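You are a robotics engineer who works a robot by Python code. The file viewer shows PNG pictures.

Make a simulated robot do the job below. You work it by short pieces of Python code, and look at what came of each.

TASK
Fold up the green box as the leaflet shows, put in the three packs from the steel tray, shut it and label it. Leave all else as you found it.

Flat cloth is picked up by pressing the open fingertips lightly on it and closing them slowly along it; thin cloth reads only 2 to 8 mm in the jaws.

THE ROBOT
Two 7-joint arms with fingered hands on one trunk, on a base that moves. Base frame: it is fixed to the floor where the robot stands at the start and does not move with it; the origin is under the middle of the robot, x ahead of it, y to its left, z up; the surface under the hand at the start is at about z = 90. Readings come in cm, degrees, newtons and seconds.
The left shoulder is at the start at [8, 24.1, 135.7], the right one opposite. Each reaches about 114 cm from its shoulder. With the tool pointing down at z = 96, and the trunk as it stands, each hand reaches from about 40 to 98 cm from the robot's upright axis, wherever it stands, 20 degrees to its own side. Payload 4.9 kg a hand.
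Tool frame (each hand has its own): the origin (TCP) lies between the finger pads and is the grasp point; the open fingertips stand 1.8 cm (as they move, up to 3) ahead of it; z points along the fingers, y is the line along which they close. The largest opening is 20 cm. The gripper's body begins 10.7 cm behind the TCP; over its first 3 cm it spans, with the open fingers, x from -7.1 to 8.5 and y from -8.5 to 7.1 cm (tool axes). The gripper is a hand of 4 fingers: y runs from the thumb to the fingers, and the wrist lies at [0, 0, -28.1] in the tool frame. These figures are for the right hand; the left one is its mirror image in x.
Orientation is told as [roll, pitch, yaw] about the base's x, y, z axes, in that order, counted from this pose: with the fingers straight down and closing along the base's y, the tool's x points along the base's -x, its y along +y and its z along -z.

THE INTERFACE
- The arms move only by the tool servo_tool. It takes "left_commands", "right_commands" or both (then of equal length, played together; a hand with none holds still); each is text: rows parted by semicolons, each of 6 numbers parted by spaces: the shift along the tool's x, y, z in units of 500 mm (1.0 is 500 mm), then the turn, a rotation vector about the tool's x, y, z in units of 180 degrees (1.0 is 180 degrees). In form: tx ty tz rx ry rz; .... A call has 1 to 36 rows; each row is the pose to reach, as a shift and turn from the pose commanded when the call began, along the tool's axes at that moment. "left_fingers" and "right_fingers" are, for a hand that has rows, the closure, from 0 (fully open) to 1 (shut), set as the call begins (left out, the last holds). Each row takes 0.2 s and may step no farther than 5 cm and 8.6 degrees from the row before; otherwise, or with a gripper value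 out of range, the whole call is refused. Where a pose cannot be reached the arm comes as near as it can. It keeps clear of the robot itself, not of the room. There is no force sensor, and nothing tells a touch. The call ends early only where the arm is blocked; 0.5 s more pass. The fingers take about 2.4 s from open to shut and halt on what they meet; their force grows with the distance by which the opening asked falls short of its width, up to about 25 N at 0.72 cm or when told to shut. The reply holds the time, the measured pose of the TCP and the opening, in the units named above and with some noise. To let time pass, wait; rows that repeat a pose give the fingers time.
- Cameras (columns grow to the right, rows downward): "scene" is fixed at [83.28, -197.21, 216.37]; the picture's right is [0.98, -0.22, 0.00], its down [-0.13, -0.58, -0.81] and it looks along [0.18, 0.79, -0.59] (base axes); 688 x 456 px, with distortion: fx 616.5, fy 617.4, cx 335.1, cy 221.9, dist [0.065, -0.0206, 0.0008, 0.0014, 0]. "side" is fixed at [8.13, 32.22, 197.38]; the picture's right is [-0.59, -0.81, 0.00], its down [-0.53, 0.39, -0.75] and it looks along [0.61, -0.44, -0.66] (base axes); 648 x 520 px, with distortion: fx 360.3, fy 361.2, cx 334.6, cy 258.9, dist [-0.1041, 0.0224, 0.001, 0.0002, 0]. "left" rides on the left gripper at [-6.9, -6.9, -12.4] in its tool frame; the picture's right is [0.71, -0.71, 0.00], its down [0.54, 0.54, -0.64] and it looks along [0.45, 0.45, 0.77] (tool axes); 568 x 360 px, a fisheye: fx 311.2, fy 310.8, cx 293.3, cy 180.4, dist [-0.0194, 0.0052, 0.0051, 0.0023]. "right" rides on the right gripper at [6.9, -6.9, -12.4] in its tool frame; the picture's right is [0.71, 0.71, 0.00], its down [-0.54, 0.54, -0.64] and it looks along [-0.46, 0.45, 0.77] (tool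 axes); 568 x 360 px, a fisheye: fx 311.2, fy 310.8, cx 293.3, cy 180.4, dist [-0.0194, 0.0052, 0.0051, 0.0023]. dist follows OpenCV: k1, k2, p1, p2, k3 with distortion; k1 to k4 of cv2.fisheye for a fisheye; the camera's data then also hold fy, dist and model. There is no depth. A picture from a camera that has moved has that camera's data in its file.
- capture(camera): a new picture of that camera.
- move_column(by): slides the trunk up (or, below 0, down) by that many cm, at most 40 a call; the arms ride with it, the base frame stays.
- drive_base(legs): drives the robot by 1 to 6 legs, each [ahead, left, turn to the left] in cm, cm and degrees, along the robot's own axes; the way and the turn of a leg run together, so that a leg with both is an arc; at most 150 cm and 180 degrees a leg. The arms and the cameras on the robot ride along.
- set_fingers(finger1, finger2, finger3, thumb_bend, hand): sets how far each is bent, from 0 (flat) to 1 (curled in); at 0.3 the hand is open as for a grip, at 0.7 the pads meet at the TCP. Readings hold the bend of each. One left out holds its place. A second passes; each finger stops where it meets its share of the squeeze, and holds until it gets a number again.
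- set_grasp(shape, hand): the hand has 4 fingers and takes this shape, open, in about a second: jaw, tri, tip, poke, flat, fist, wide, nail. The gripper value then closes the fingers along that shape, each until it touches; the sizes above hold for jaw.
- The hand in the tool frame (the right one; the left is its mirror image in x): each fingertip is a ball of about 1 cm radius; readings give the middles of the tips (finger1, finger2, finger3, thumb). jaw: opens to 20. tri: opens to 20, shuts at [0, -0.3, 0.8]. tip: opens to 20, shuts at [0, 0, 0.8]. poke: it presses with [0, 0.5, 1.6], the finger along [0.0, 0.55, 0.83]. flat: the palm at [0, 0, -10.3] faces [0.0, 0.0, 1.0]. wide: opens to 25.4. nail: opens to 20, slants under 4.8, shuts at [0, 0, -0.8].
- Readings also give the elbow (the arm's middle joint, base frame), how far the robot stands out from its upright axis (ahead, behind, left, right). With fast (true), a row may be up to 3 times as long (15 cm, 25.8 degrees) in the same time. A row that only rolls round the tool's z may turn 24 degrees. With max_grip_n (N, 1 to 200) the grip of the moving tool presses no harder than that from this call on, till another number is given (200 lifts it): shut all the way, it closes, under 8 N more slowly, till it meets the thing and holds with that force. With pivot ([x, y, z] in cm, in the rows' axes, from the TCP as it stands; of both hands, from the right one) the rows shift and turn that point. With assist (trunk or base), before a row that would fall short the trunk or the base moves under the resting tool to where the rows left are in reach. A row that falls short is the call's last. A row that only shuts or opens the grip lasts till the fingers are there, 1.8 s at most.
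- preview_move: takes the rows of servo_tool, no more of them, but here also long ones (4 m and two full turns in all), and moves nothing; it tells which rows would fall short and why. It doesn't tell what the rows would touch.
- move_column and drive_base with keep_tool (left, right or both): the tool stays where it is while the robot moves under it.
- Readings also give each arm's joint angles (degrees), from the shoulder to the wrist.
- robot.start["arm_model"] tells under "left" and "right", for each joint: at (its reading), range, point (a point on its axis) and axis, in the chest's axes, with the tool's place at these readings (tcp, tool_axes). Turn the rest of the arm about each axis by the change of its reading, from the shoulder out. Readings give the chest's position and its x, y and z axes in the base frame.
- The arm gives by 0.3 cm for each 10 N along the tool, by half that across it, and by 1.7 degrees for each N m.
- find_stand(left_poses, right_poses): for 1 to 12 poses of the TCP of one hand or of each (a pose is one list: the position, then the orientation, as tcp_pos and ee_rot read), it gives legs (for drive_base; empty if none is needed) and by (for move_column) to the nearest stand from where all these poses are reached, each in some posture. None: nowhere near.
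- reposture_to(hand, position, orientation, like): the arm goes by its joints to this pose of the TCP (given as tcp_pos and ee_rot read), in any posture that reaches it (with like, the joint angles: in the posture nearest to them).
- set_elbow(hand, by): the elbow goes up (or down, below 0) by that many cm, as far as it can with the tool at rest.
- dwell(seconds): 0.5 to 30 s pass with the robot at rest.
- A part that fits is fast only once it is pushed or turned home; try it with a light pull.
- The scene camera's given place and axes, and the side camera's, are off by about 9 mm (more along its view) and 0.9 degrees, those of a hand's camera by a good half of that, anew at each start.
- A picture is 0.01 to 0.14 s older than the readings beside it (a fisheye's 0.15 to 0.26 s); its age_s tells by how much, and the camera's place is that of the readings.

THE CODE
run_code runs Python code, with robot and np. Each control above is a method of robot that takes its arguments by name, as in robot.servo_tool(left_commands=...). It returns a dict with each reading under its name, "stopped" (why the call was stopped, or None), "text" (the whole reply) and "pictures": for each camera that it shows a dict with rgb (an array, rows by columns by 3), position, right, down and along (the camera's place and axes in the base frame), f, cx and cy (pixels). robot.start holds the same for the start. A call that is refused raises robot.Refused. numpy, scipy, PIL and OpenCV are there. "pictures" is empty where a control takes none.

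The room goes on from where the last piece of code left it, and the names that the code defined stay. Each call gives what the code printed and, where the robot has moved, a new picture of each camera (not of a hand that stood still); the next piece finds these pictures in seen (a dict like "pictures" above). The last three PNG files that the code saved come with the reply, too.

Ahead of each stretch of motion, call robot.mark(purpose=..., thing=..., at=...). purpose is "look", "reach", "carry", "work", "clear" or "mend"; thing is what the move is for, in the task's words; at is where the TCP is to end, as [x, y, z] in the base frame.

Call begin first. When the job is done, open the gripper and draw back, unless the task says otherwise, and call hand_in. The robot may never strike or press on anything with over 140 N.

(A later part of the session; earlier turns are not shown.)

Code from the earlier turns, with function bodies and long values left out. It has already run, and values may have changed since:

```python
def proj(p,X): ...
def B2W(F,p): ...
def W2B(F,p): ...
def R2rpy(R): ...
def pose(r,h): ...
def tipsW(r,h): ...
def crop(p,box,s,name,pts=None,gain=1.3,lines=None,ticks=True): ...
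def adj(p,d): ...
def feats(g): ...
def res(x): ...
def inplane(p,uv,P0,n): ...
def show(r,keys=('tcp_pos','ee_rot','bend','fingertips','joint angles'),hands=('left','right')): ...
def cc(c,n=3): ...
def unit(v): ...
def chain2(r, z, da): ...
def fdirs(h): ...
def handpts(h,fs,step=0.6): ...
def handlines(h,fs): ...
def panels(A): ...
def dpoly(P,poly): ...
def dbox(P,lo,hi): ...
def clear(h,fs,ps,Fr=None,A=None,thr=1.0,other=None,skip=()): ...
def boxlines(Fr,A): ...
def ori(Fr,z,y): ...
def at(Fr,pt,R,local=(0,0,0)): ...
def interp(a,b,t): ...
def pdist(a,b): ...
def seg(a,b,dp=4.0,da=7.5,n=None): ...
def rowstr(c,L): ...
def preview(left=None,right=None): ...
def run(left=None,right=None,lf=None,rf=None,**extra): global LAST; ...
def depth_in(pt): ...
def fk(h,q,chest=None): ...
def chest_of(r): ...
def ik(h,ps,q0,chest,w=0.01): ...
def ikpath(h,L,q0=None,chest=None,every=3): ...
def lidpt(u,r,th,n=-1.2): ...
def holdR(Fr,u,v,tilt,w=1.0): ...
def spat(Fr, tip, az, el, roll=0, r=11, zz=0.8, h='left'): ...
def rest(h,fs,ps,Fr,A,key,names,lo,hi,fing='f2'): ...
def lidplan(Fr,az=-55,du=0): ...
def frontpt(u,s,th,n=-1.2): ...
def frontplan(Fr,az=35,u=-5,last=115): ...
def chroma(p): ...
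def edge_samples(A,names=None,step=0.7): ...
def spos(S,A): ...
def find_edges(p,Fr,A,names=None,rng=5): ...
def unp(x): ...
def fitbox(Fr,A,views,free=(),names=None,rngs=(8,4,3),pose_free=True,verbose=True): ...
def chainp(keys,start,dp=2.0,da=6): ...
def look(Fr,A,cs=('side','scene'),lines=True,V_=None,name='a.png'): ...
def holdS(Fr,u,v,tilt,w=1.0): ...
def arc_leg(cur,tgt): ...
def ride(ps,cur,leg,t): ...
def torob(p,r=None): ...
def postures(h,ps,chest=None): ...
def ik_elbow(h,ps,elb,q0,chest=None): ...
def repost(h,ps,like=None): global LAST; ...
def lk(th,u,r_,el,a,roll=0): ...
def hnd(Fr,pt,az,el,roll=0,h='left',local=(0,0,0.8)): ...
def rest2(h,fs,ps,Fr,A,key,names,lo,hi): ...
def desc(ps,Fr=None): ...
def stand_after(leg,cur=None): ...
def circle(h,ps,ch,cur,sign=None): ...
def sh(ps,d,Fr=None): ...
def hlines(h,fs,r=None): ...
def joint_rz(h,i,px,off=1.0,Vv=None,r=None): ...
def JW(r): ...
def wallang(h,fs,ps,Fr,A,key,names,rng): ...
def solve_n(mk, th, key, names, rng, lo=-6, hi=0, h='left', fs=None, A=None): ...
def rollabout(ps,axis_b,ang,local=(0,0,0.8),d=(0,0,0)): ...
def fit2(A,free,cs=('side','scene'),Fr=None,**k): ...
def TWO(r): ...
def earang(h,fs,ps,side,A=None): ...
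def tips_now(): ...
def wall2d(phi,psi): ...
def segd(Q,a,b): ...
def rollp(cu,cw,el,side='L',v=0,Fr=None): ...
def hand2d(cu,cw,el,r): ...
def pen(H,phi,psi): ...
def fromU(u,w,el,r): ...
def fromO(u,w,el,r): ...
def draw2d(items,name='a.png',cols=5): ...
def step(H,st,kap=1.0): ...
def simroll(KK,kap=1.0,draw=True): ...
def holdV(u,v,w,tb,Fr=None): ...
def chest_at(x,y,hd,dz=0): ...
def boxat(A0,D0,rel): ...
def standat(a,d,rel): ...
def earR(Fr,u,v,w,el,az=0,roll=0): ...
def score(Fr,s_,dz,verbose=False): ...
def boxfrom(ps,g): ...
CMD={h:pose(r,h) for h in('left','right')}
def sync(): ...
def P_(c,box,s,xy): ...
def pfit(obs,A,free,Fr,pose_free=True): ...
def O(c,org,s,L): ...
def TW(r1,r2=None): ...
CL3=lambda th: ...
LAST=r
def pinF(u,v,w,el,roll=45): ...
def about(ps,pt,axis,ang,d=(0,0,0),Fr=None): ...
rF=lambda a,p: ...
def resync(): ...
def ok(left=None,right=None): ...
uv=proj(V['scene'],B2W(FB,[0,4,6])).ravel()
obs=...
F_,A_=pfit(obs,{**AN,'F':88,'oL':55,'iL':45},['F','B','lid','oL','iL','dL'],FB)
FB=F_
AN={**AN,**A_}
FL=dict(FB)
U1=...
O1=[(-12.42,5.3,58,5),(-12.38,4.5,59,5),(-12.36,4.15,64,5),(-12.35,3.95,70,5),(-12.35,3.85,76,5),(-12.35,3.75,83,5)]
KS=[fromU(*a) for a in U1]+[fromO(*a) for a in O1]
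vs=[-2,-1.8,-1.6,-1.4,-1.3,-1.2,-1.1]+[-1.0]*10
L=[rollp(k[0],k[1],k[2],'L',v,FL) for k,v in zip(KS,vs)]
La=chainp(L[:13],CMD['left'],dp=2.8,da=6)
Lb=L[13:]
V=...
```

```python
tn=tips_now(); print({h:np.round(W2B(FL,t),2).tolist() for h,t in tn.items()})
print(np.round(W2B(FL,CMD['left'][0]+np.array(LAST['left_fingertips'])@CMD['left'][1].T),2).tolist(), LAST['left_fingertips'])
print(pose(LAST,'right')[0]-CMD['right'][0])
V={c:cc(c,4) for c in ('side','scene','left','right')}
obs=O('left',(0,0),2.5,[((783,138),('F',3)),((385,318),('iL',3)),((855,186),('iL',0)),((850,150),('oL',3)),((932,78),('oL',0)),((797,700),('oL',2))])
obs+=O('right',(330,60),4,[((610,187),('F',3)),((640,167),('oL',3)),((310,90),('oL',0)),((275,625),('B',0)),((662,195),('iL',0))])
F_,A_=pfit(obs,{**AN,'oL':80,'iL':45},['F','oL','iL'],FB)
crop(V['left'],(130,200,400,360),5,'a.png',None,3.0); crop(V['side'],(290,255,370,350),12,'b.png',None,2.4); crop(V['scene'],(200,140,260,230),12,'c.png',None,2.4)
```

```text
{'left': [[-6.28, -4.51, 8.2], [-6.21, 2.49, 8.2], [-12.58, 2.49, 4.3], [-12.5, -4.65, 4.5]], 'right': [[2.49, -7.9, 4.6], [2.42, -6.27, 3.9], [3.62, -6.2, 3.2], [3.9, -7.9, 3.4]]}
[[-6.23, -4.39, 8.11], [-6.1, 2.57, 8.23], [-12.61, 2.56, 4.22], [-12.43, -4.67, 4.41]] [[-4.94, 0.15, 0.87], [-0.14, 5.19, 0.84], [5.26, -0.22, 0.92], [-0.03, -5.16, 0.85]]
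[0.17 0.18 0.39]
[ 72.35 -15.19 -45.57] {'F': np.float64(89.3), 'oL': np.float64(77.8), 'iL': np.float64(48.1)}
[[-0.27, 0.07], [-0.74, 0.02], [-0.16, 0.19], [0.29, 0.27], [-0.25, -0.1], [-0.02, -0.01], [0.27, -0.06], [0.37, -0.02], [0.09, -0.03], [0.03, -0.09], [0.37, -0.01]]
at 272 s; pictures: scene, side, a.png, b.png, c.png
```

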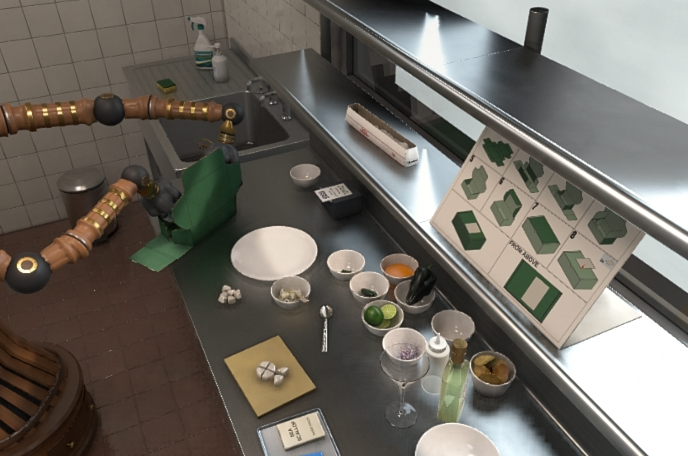

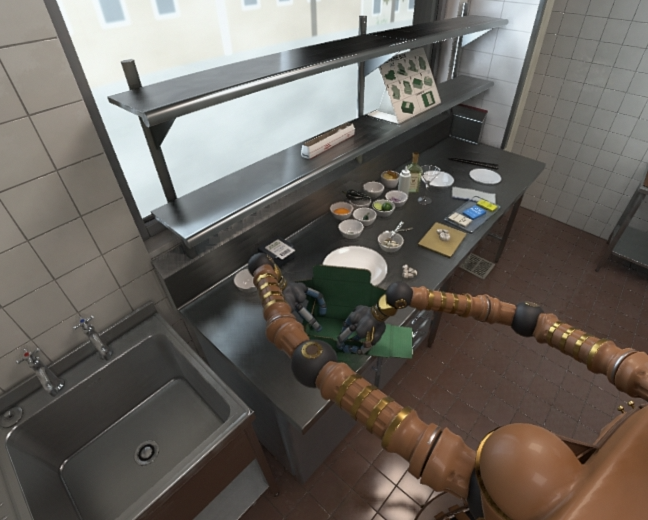

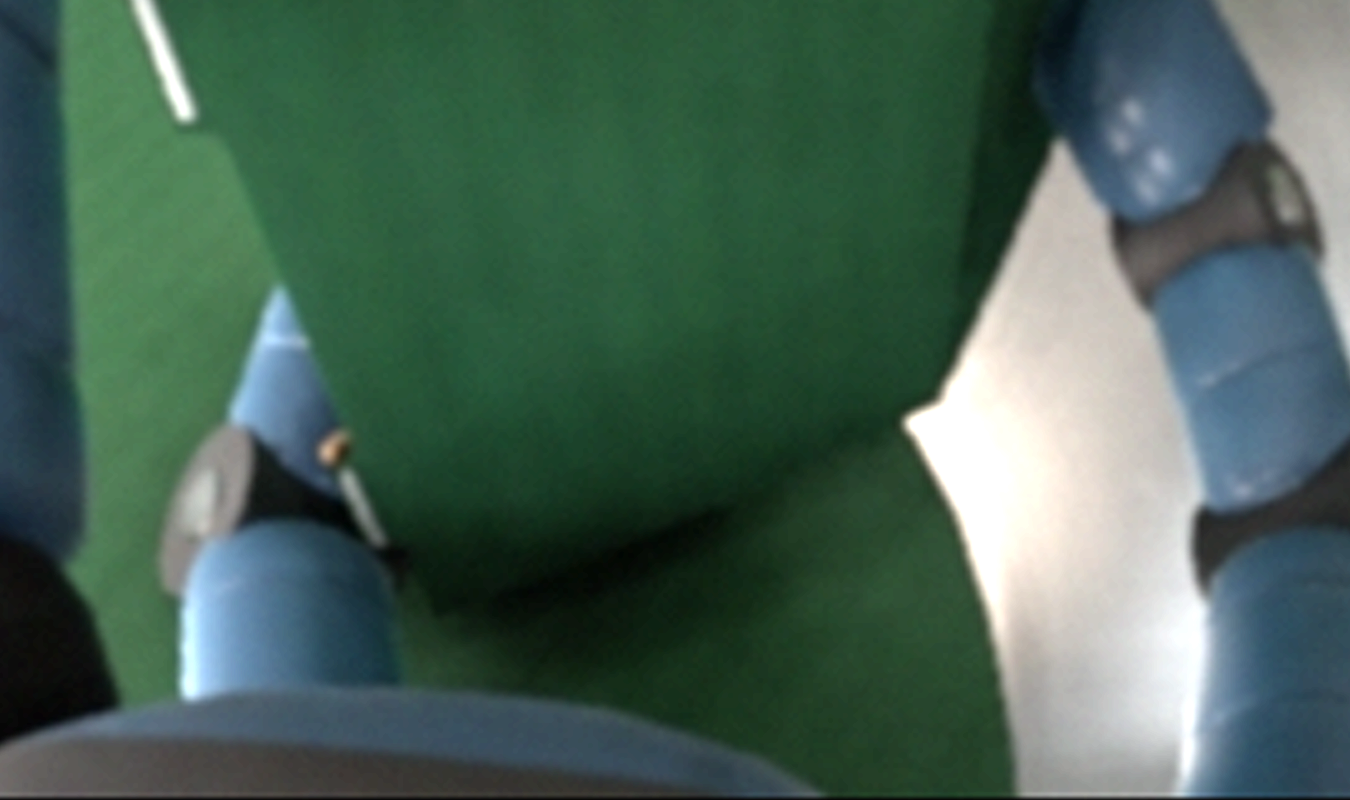

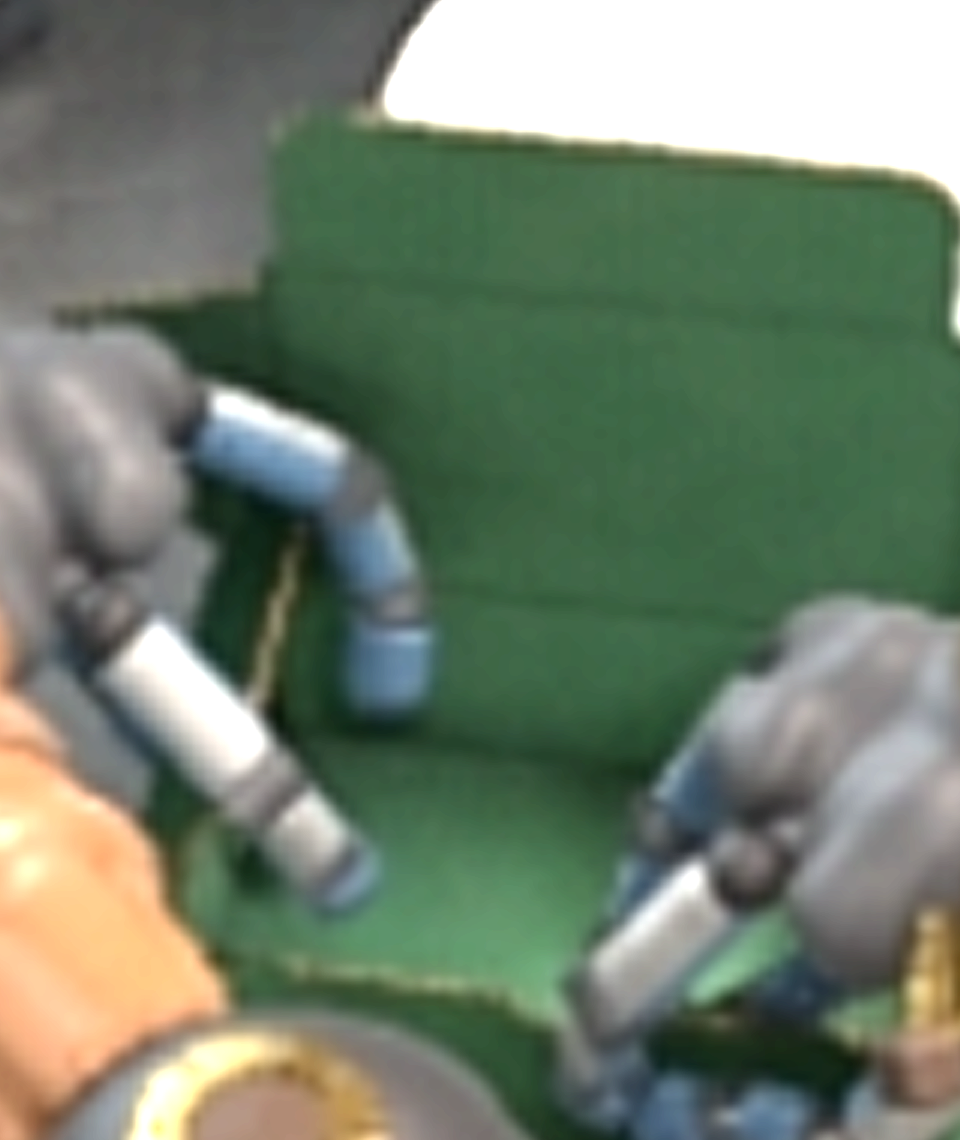

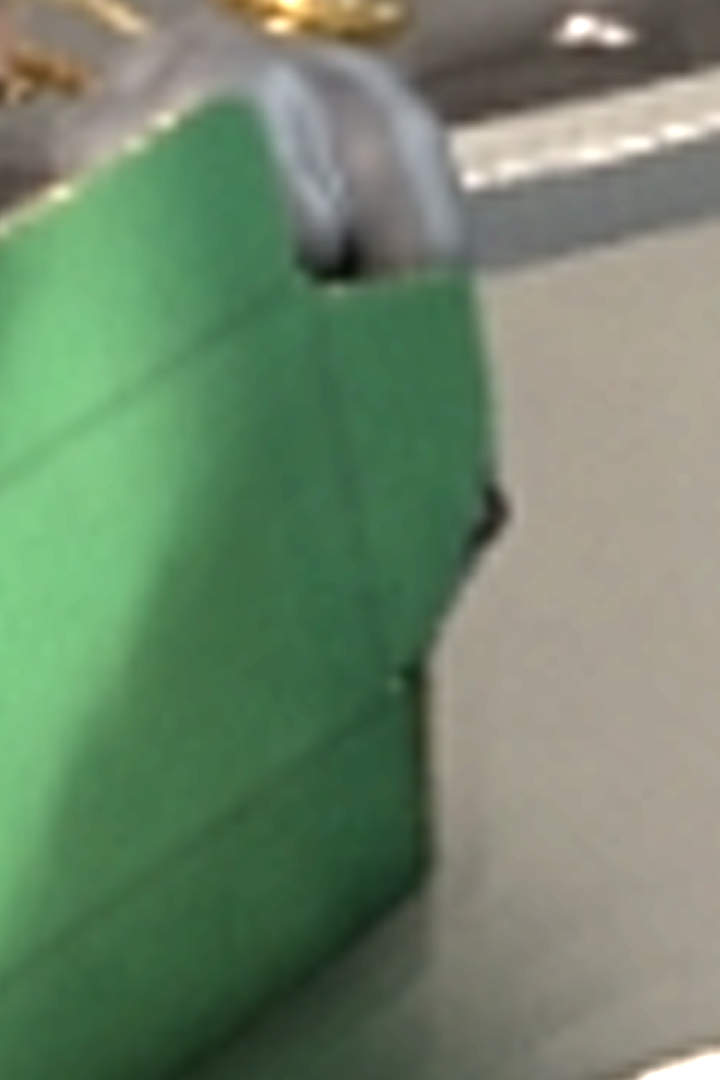

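```python
KA=[(-9.8,6.7,60,-1.1),(-10.4,7.6,61,-1.4),(-10.7,9.0,63,-1.8),(-10.8,10.8,64,-2.0),(-10.9,12.8,65,-2.1),(-11.6,14.8,67,-2.1)]
La=[rollp(cu,cw,el,'L',v,FL) for cu,cw,el,v in KA]
U2=[(-9.6,17.3,70,6.2),(-12.3,17.3,74,5.4),(-15.0,17.0,77,5),(-16.2,15.6,78,5),(-16.2,13.9,78,5),(-15.9,12.7,77,5)]
Lb=[rollp(*fromU(*a)[:3],'L',v,FL) for a,v in zip(U2,[-2.1,-2,-1.8,-1.6,-1.4,-1.3])]
for p in La+Lb: print(clear('left',[JW(6.5)]*4,p,FB,AN,thr=0.6,skip=('oL','sL','iL')),end='')
if ok(left=La+Lb):
    robot.mark(purpose='mend',thing='green box: left inner wall, get outside it',at=list(Lb[-1][0]))
    r=run(left=La,lf=0.42); r=run(left=Lb,lf=0.6); print(W2B(FL,tipsW(r,'left')))
    V={c:cc(c) for c in ('side','scene','left','right')}
    crop(V['left'],(0,0,568,360),2.5,'a.png',None,2.4,boxlines(FL,AN)); crop(V['right'],(330,0,568,330),4,'b.png',None,2.2,boxlines(FL,AN))
```

```text
{}{}{}{}{}{}{}{}{}{}{}{'dL': (0.57, 'f1p')}left err [ 0.25  0.07 -0.01] 0.2 pos [ 79.94  -5.15 105.83] j [41.8, 92.9, -90.9, 44.3, 113.7, -100.4, -66.9]
left err [ 0.29  0.01 -0.02] 0.4 pos [ 85.93  -0.4  102.96] j [34.4, 92.0, -92.4, 26.9, 103.8, -97.9, -78.3]
[[-16.21  -4.52  12.72]
 [-16.18   2.41  12.66]
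 [-22.98   2.37  11.08]
 [-23.02  -4.66  11.1 ]]
at 276 s; pictures: scene, left, side, a.png, b.png
```

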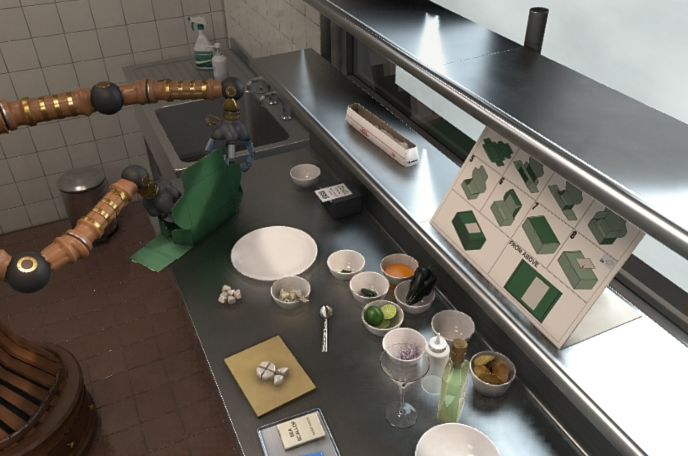

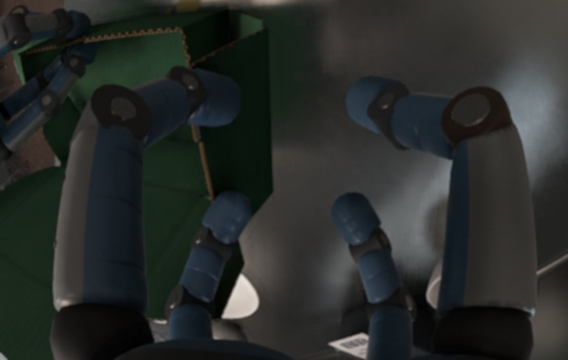

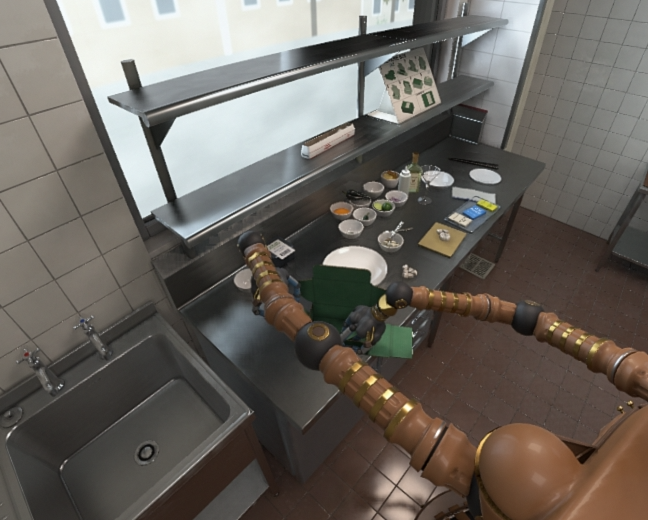

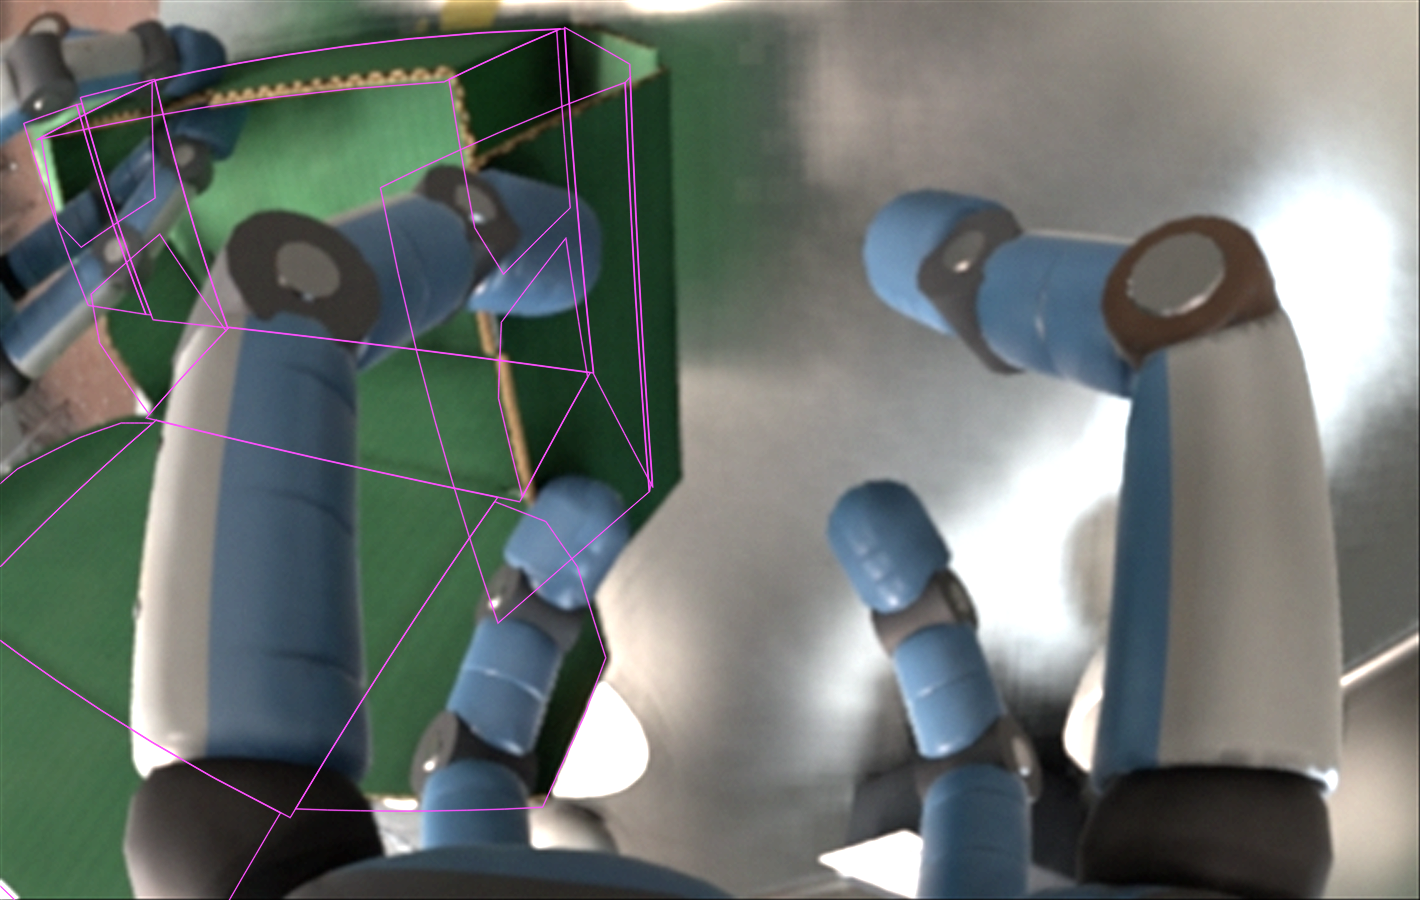

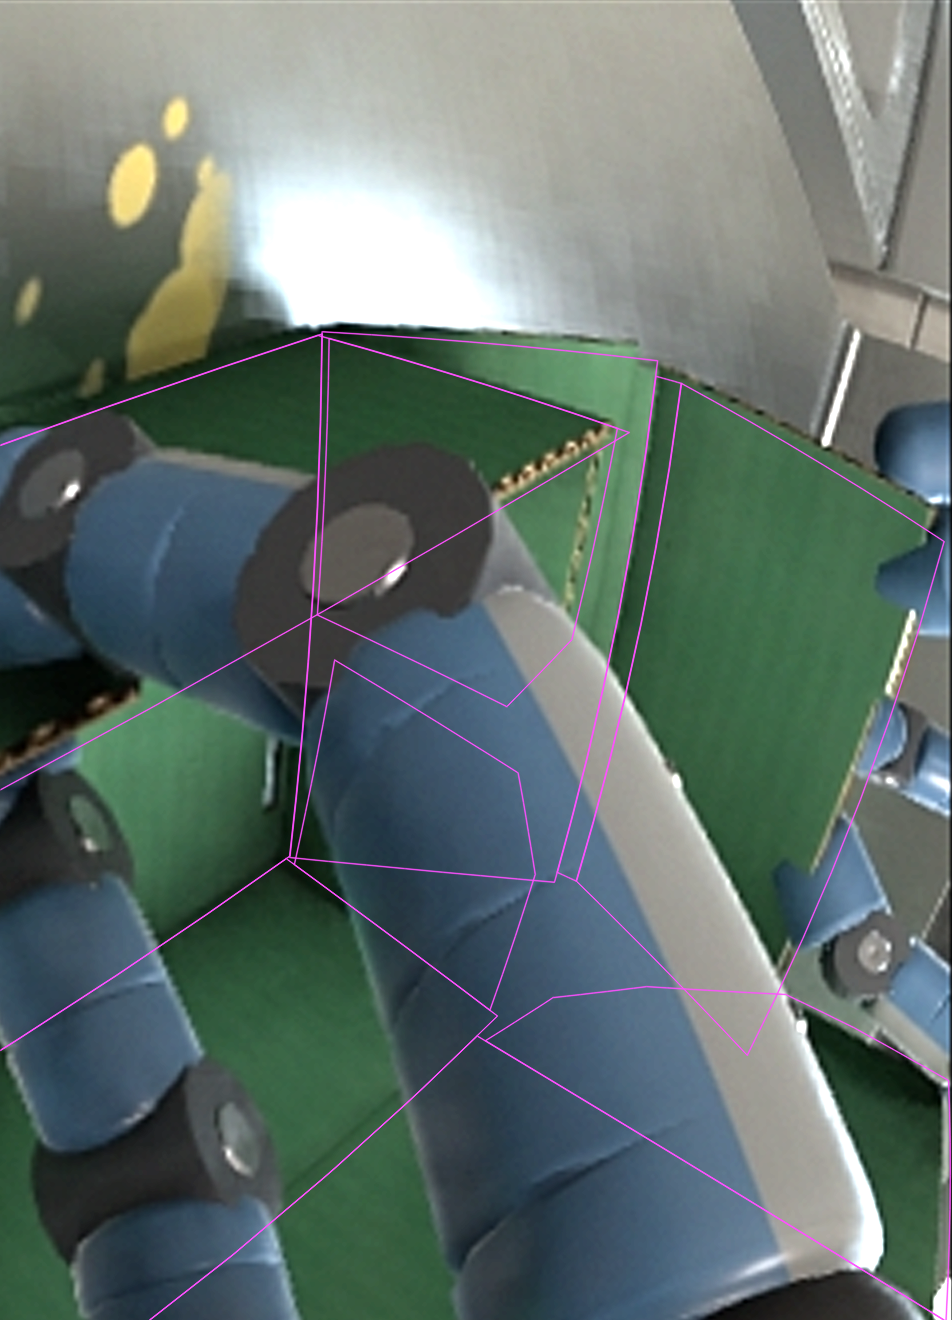

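```python
FL=dict(FB); FL['o']=B2W(FB,[0.0,-0.15,0])   # takes up the arm's 2 mm offset here
U3=[(-16.1,11.9,77,5),(-15.3,11.5,75,5),(-14.2,11.5,73,5),(-13.0,11.6,70.5,5),(-11.8,11.7,68,5),(-10.6,11.7,65,5),(-9.5,11.6,62.5,5),(-8.5,11.3,60.5,5),(-7.5,10.7,58.5,5)]
La=[rollp(*fromU(*a)[:3],'L',-1.1,FL) for a in U3]
if ok(left=La):
    robot.mark(purpose='work',thing='green box: roll the left inner wall over',at=list(rollp(-8.8,4.2,83,'L',-1,FL)[0]))
    r=run(left=La); print(W2B(FB,tipsW(r,'left')))
    V={c:cc(c) for c in ('side','scene','left','right')}
    A1={**AN,'oL':88,'iL':65}
    crop(V['left'],(0,0,568,360),2.5,'a.png',None,2.4,boxlines(FB,A1)); crop(V['right'],(330,0,568,330),4,'b.png',None,2.2)
```

```text
left err [ 0.38  0.09 -0.07] 0.5 pos [79.9  -6.5  99.76] j [34.2, 87.5, -91.5, 26.7, 116.7, -104.6, -76.3]
[[ -7.93  -4.45  10.65]
 [ -7.9    2.53  10.56]
 [-13.89   2.44   6.84]
 [-13.87  -4.62   6.94]]
at 278 s; pictures: scene, left, side, a.png, b.png
```

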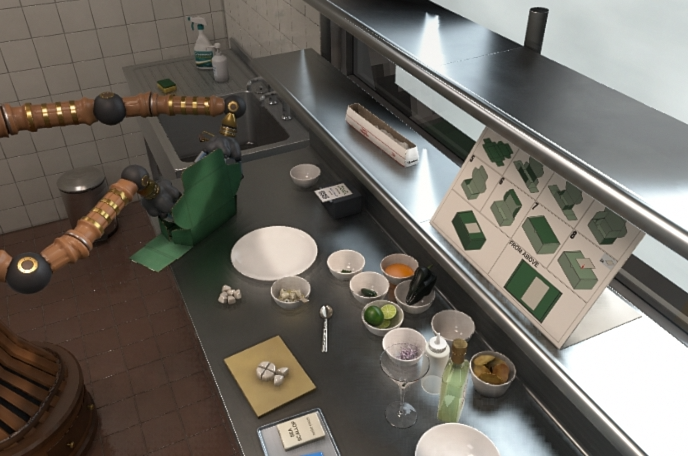

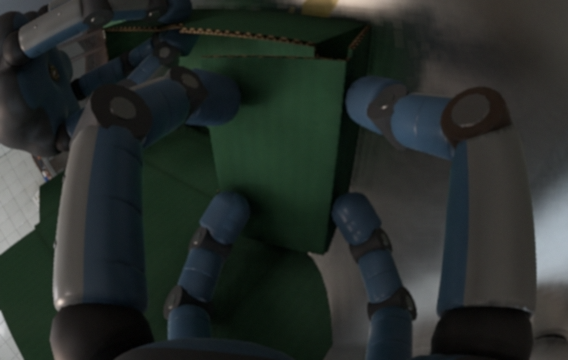

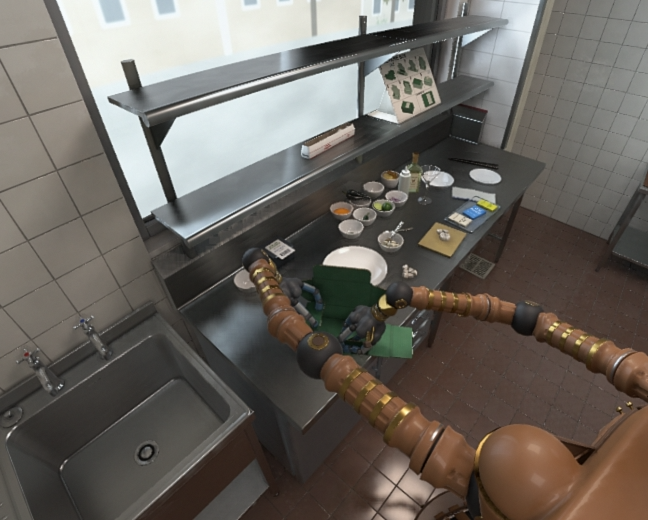

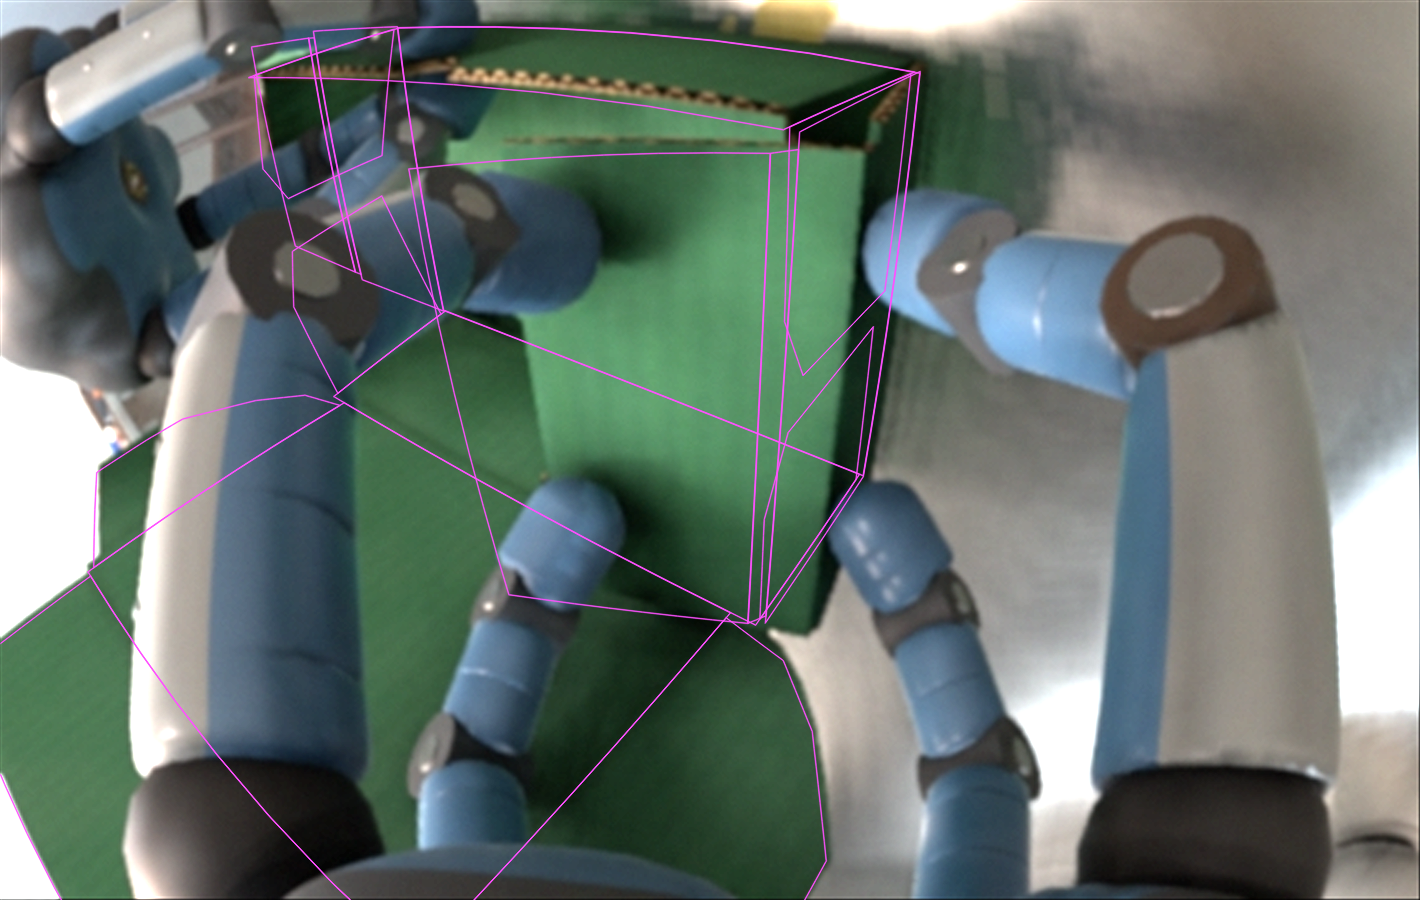

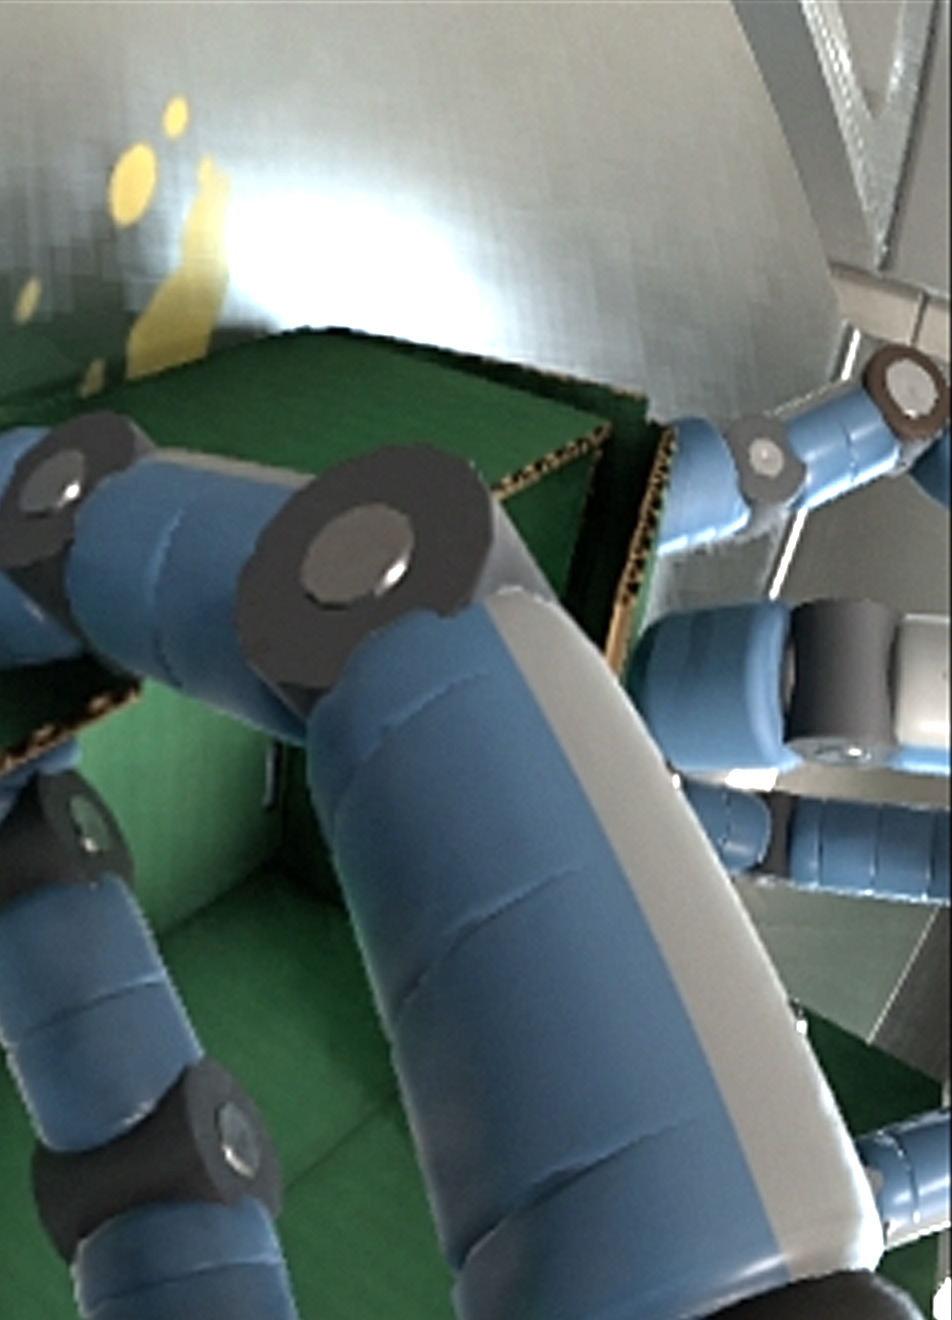

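```python
O2=[(-12.8,6.3,58,5),(-12.25,5.7,58,5),(-12.12,5.0,58.5,5),(-12.12,4.45,60,5),(-12.15,4.15,65,5),(-12.18,3.95,71,5),(-12.2,3.85,77,5),(-12.22,3.75,83,5)]
La=[rollp(*fromO(*a)[:3],'L',-1.0,FL) for a in O2]
if ok(left=La):
    r=run(left=La); print(W2B(FB,tipsW(r,'left')),r['left_fingertips'],pose(r,'right')[0]-CMD['right'][0])
    V={c:cc(c) for c in ('side','scene','left','right')}
    A1={**AN,'oL':90,'iL':132}
    crop(V['left'],(0,0,568,360),2.5,'a.png',None,2.4,boxlines(FB,A1)); crop(V['right'],(330,0,568,330),4,'b.png',None,2.2)
```

```text
left err [ 0.09  0.03 -0.09] 0.3 pos [78.18 -8.13 95.18] j [46.8, 90.2, -97.0, 67.8, 99.8, -84.3, -51.3]
[[ -5.26  -4.61   4.51]
 [ -5.21   2.3    4.53]
 [-12.37   2.38   3.6 ]
 [-12.32  -4.68   3.67]] [[-4.99, 0.04, 0.83], [-0.15, 4.97, 0.79], [5.02, -0.08, 0.82], [-0.01, -5.03, 0.79]] [0.13 0.2  0.38]
at 280 s; pictures: scene, left, side, a.png, b.png
```

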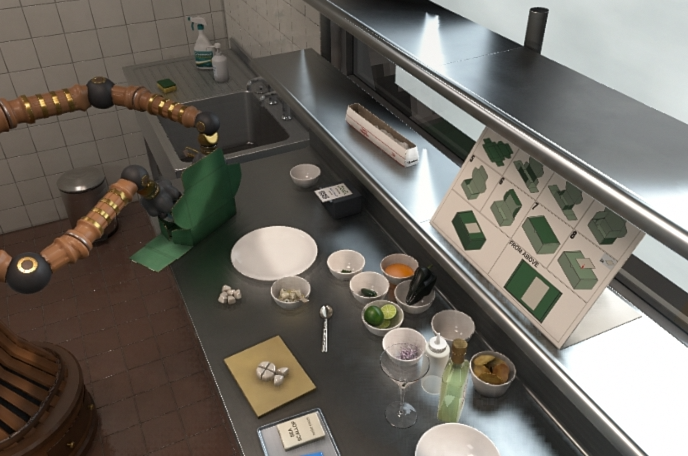

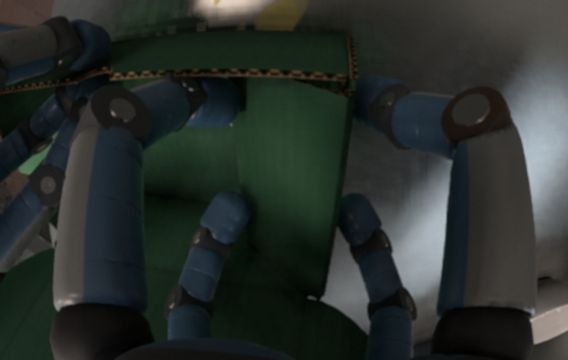

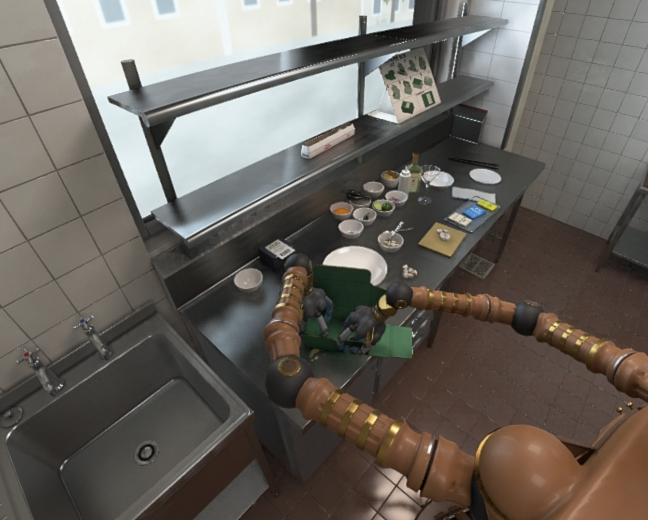

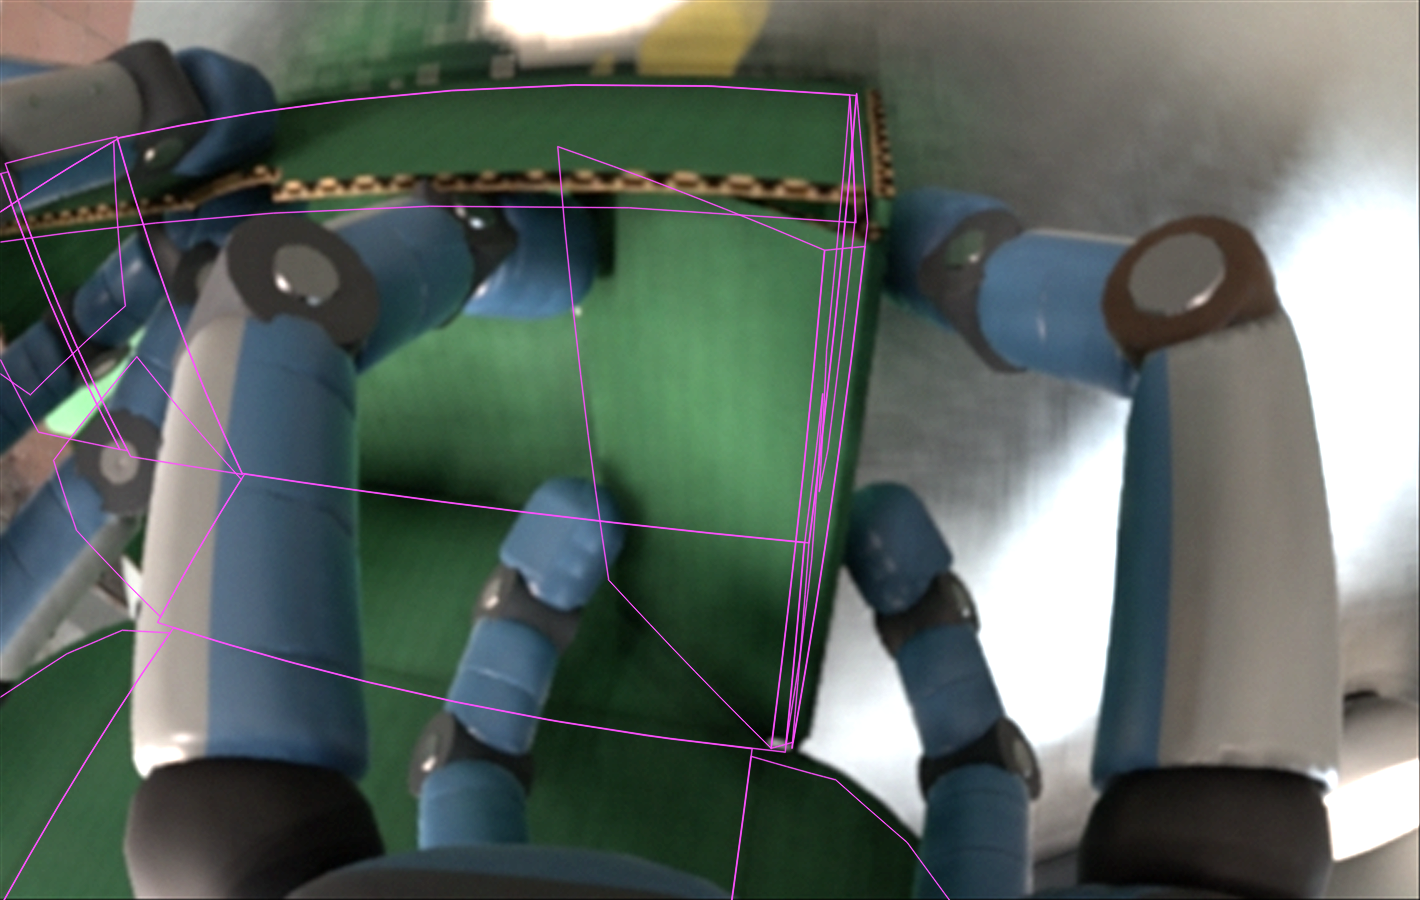

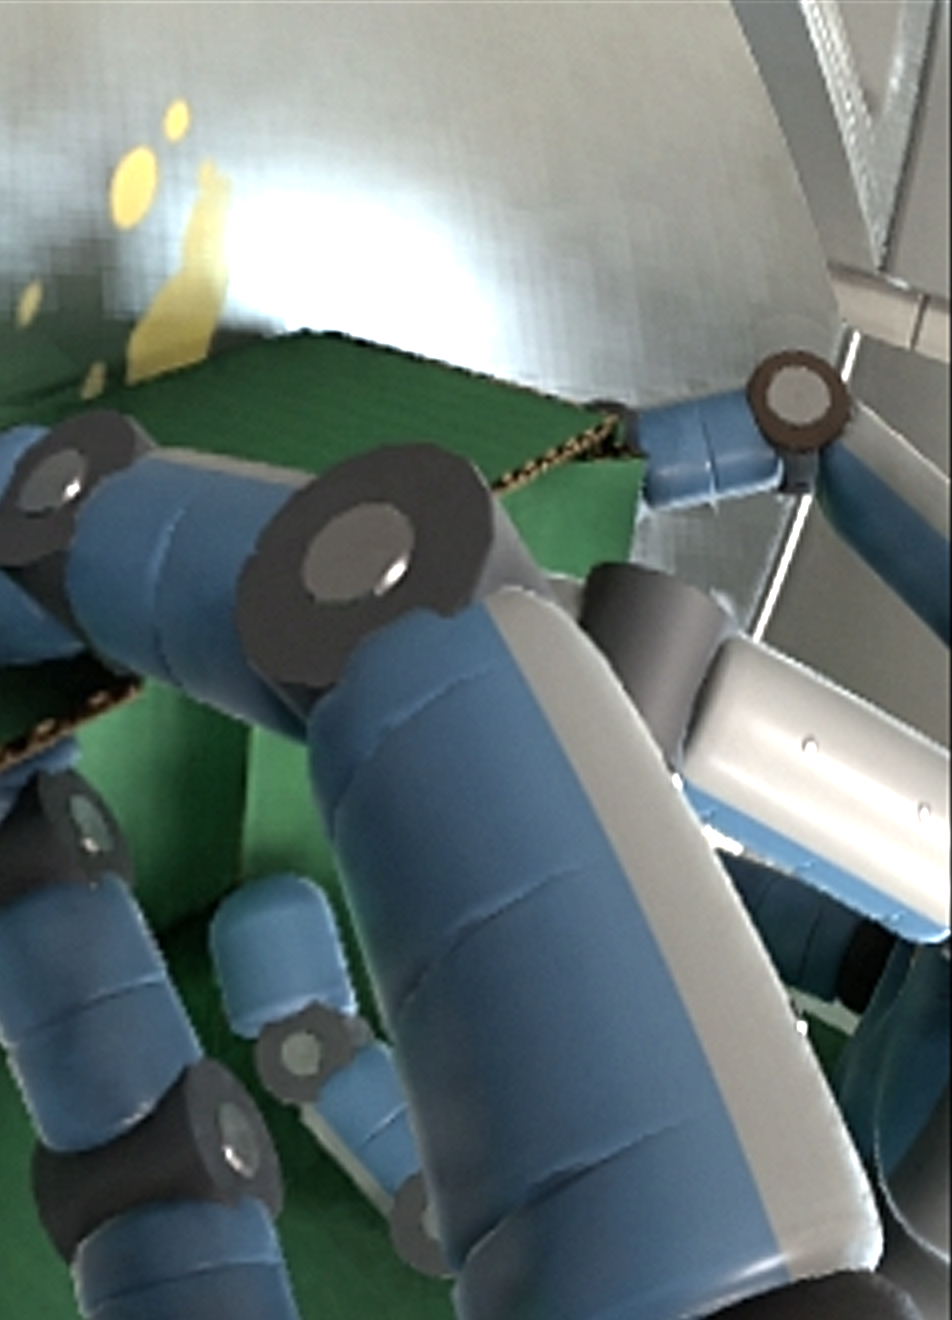

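```python
ka=rollp(*fromO(-12.27,2.9,88,3.6)[:3],'L',-1.0,FL); kb=rollp(-10.8,2.1,90,'L',-1.0,FL)
La=seg(CMD['left'],ka,n=4); Lb=seg(ka,kb,n=4)+[kb]*4
if ok(left=La+Lb):
    robot.mark(purpose='work',thing='green box: press the left inner wall against the ears',at=list(kb[0]))
    r=run(left=La,lf=0.74); print(W2B(FB,tipsW(r,'left')),r['left_fingertips'])
    r=run(left=Lb,lf=1.0); print(W2B(FB,tipsW(r,'left')),r['left_fingertips'],r['left_gripper_width']); print([l for l in r['text'].split('\n') if not l.startswith(('left','right','chest','trunk','robot','stands'))])
    V={c:cc(c) for c in ('side','scene','left','right')}
    print({h:np.round(W2B(FB,t),2).tolist() for h,t in tips_now().items()})
    crop(V['left'],(180,0,400,360),4,'a.png',None,2.4); crop(V['right'],(330,0,568,330),4,'b.png',None,2.2)
```

```text
left err [ 0.    0.05 -0.1 ] 0.6 pos [78.76 -7.44 93.99] j [46.7, 91.0, -99.8, 70.1, 96.3, -81.6, -48.9]
[[ -7.53  -3.51   3.4 ]
 [ -7.44   0.98   3.37]
 [-12.32   1.27   3.11]
 [-12.31  -3.73   3.13]] [[-3.23, -0.03, 0.4], [-0.11, 3.19, 0.39], [3.54, -0.08, 0.46], [-0.02, -3.59, 0.49]]
left err [0.08 0.01 0.13] 0.3 pos [79.58 -6.74 93.33] j [46.8, 90.8, -100.3, 70.1, 94.4, -80.4, -48.7]
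[[ -9.67  -2.19   3.03]
 [ -9.59  -0.2    2.99]
 [-12.13  -0.09   3.08]
 [-12.2   -2.44   2.91]] [[-1.61, 0.08, 0.0], [-0.26, 1.54, 0.05], [1.61, -0.18, -0.05], [0.0, -1.89, 0.11]] 4.35
['clock: 284.3']
{'left': [[-9.64, -2.25, 2.9], [-9.64, -0.27, 2.9], [-12.11, -0.2, 2.9], [-12.18, -2.53, 2.8]], 'right': [[2.32, -7.97, 4.6], [2.39, -6.34, 3.9], [3.52, -6.2, 3.2], [3.8, -7.9, 3.4]]}
at 284 s; pictures: scene, left, side, a.png, b.png
```

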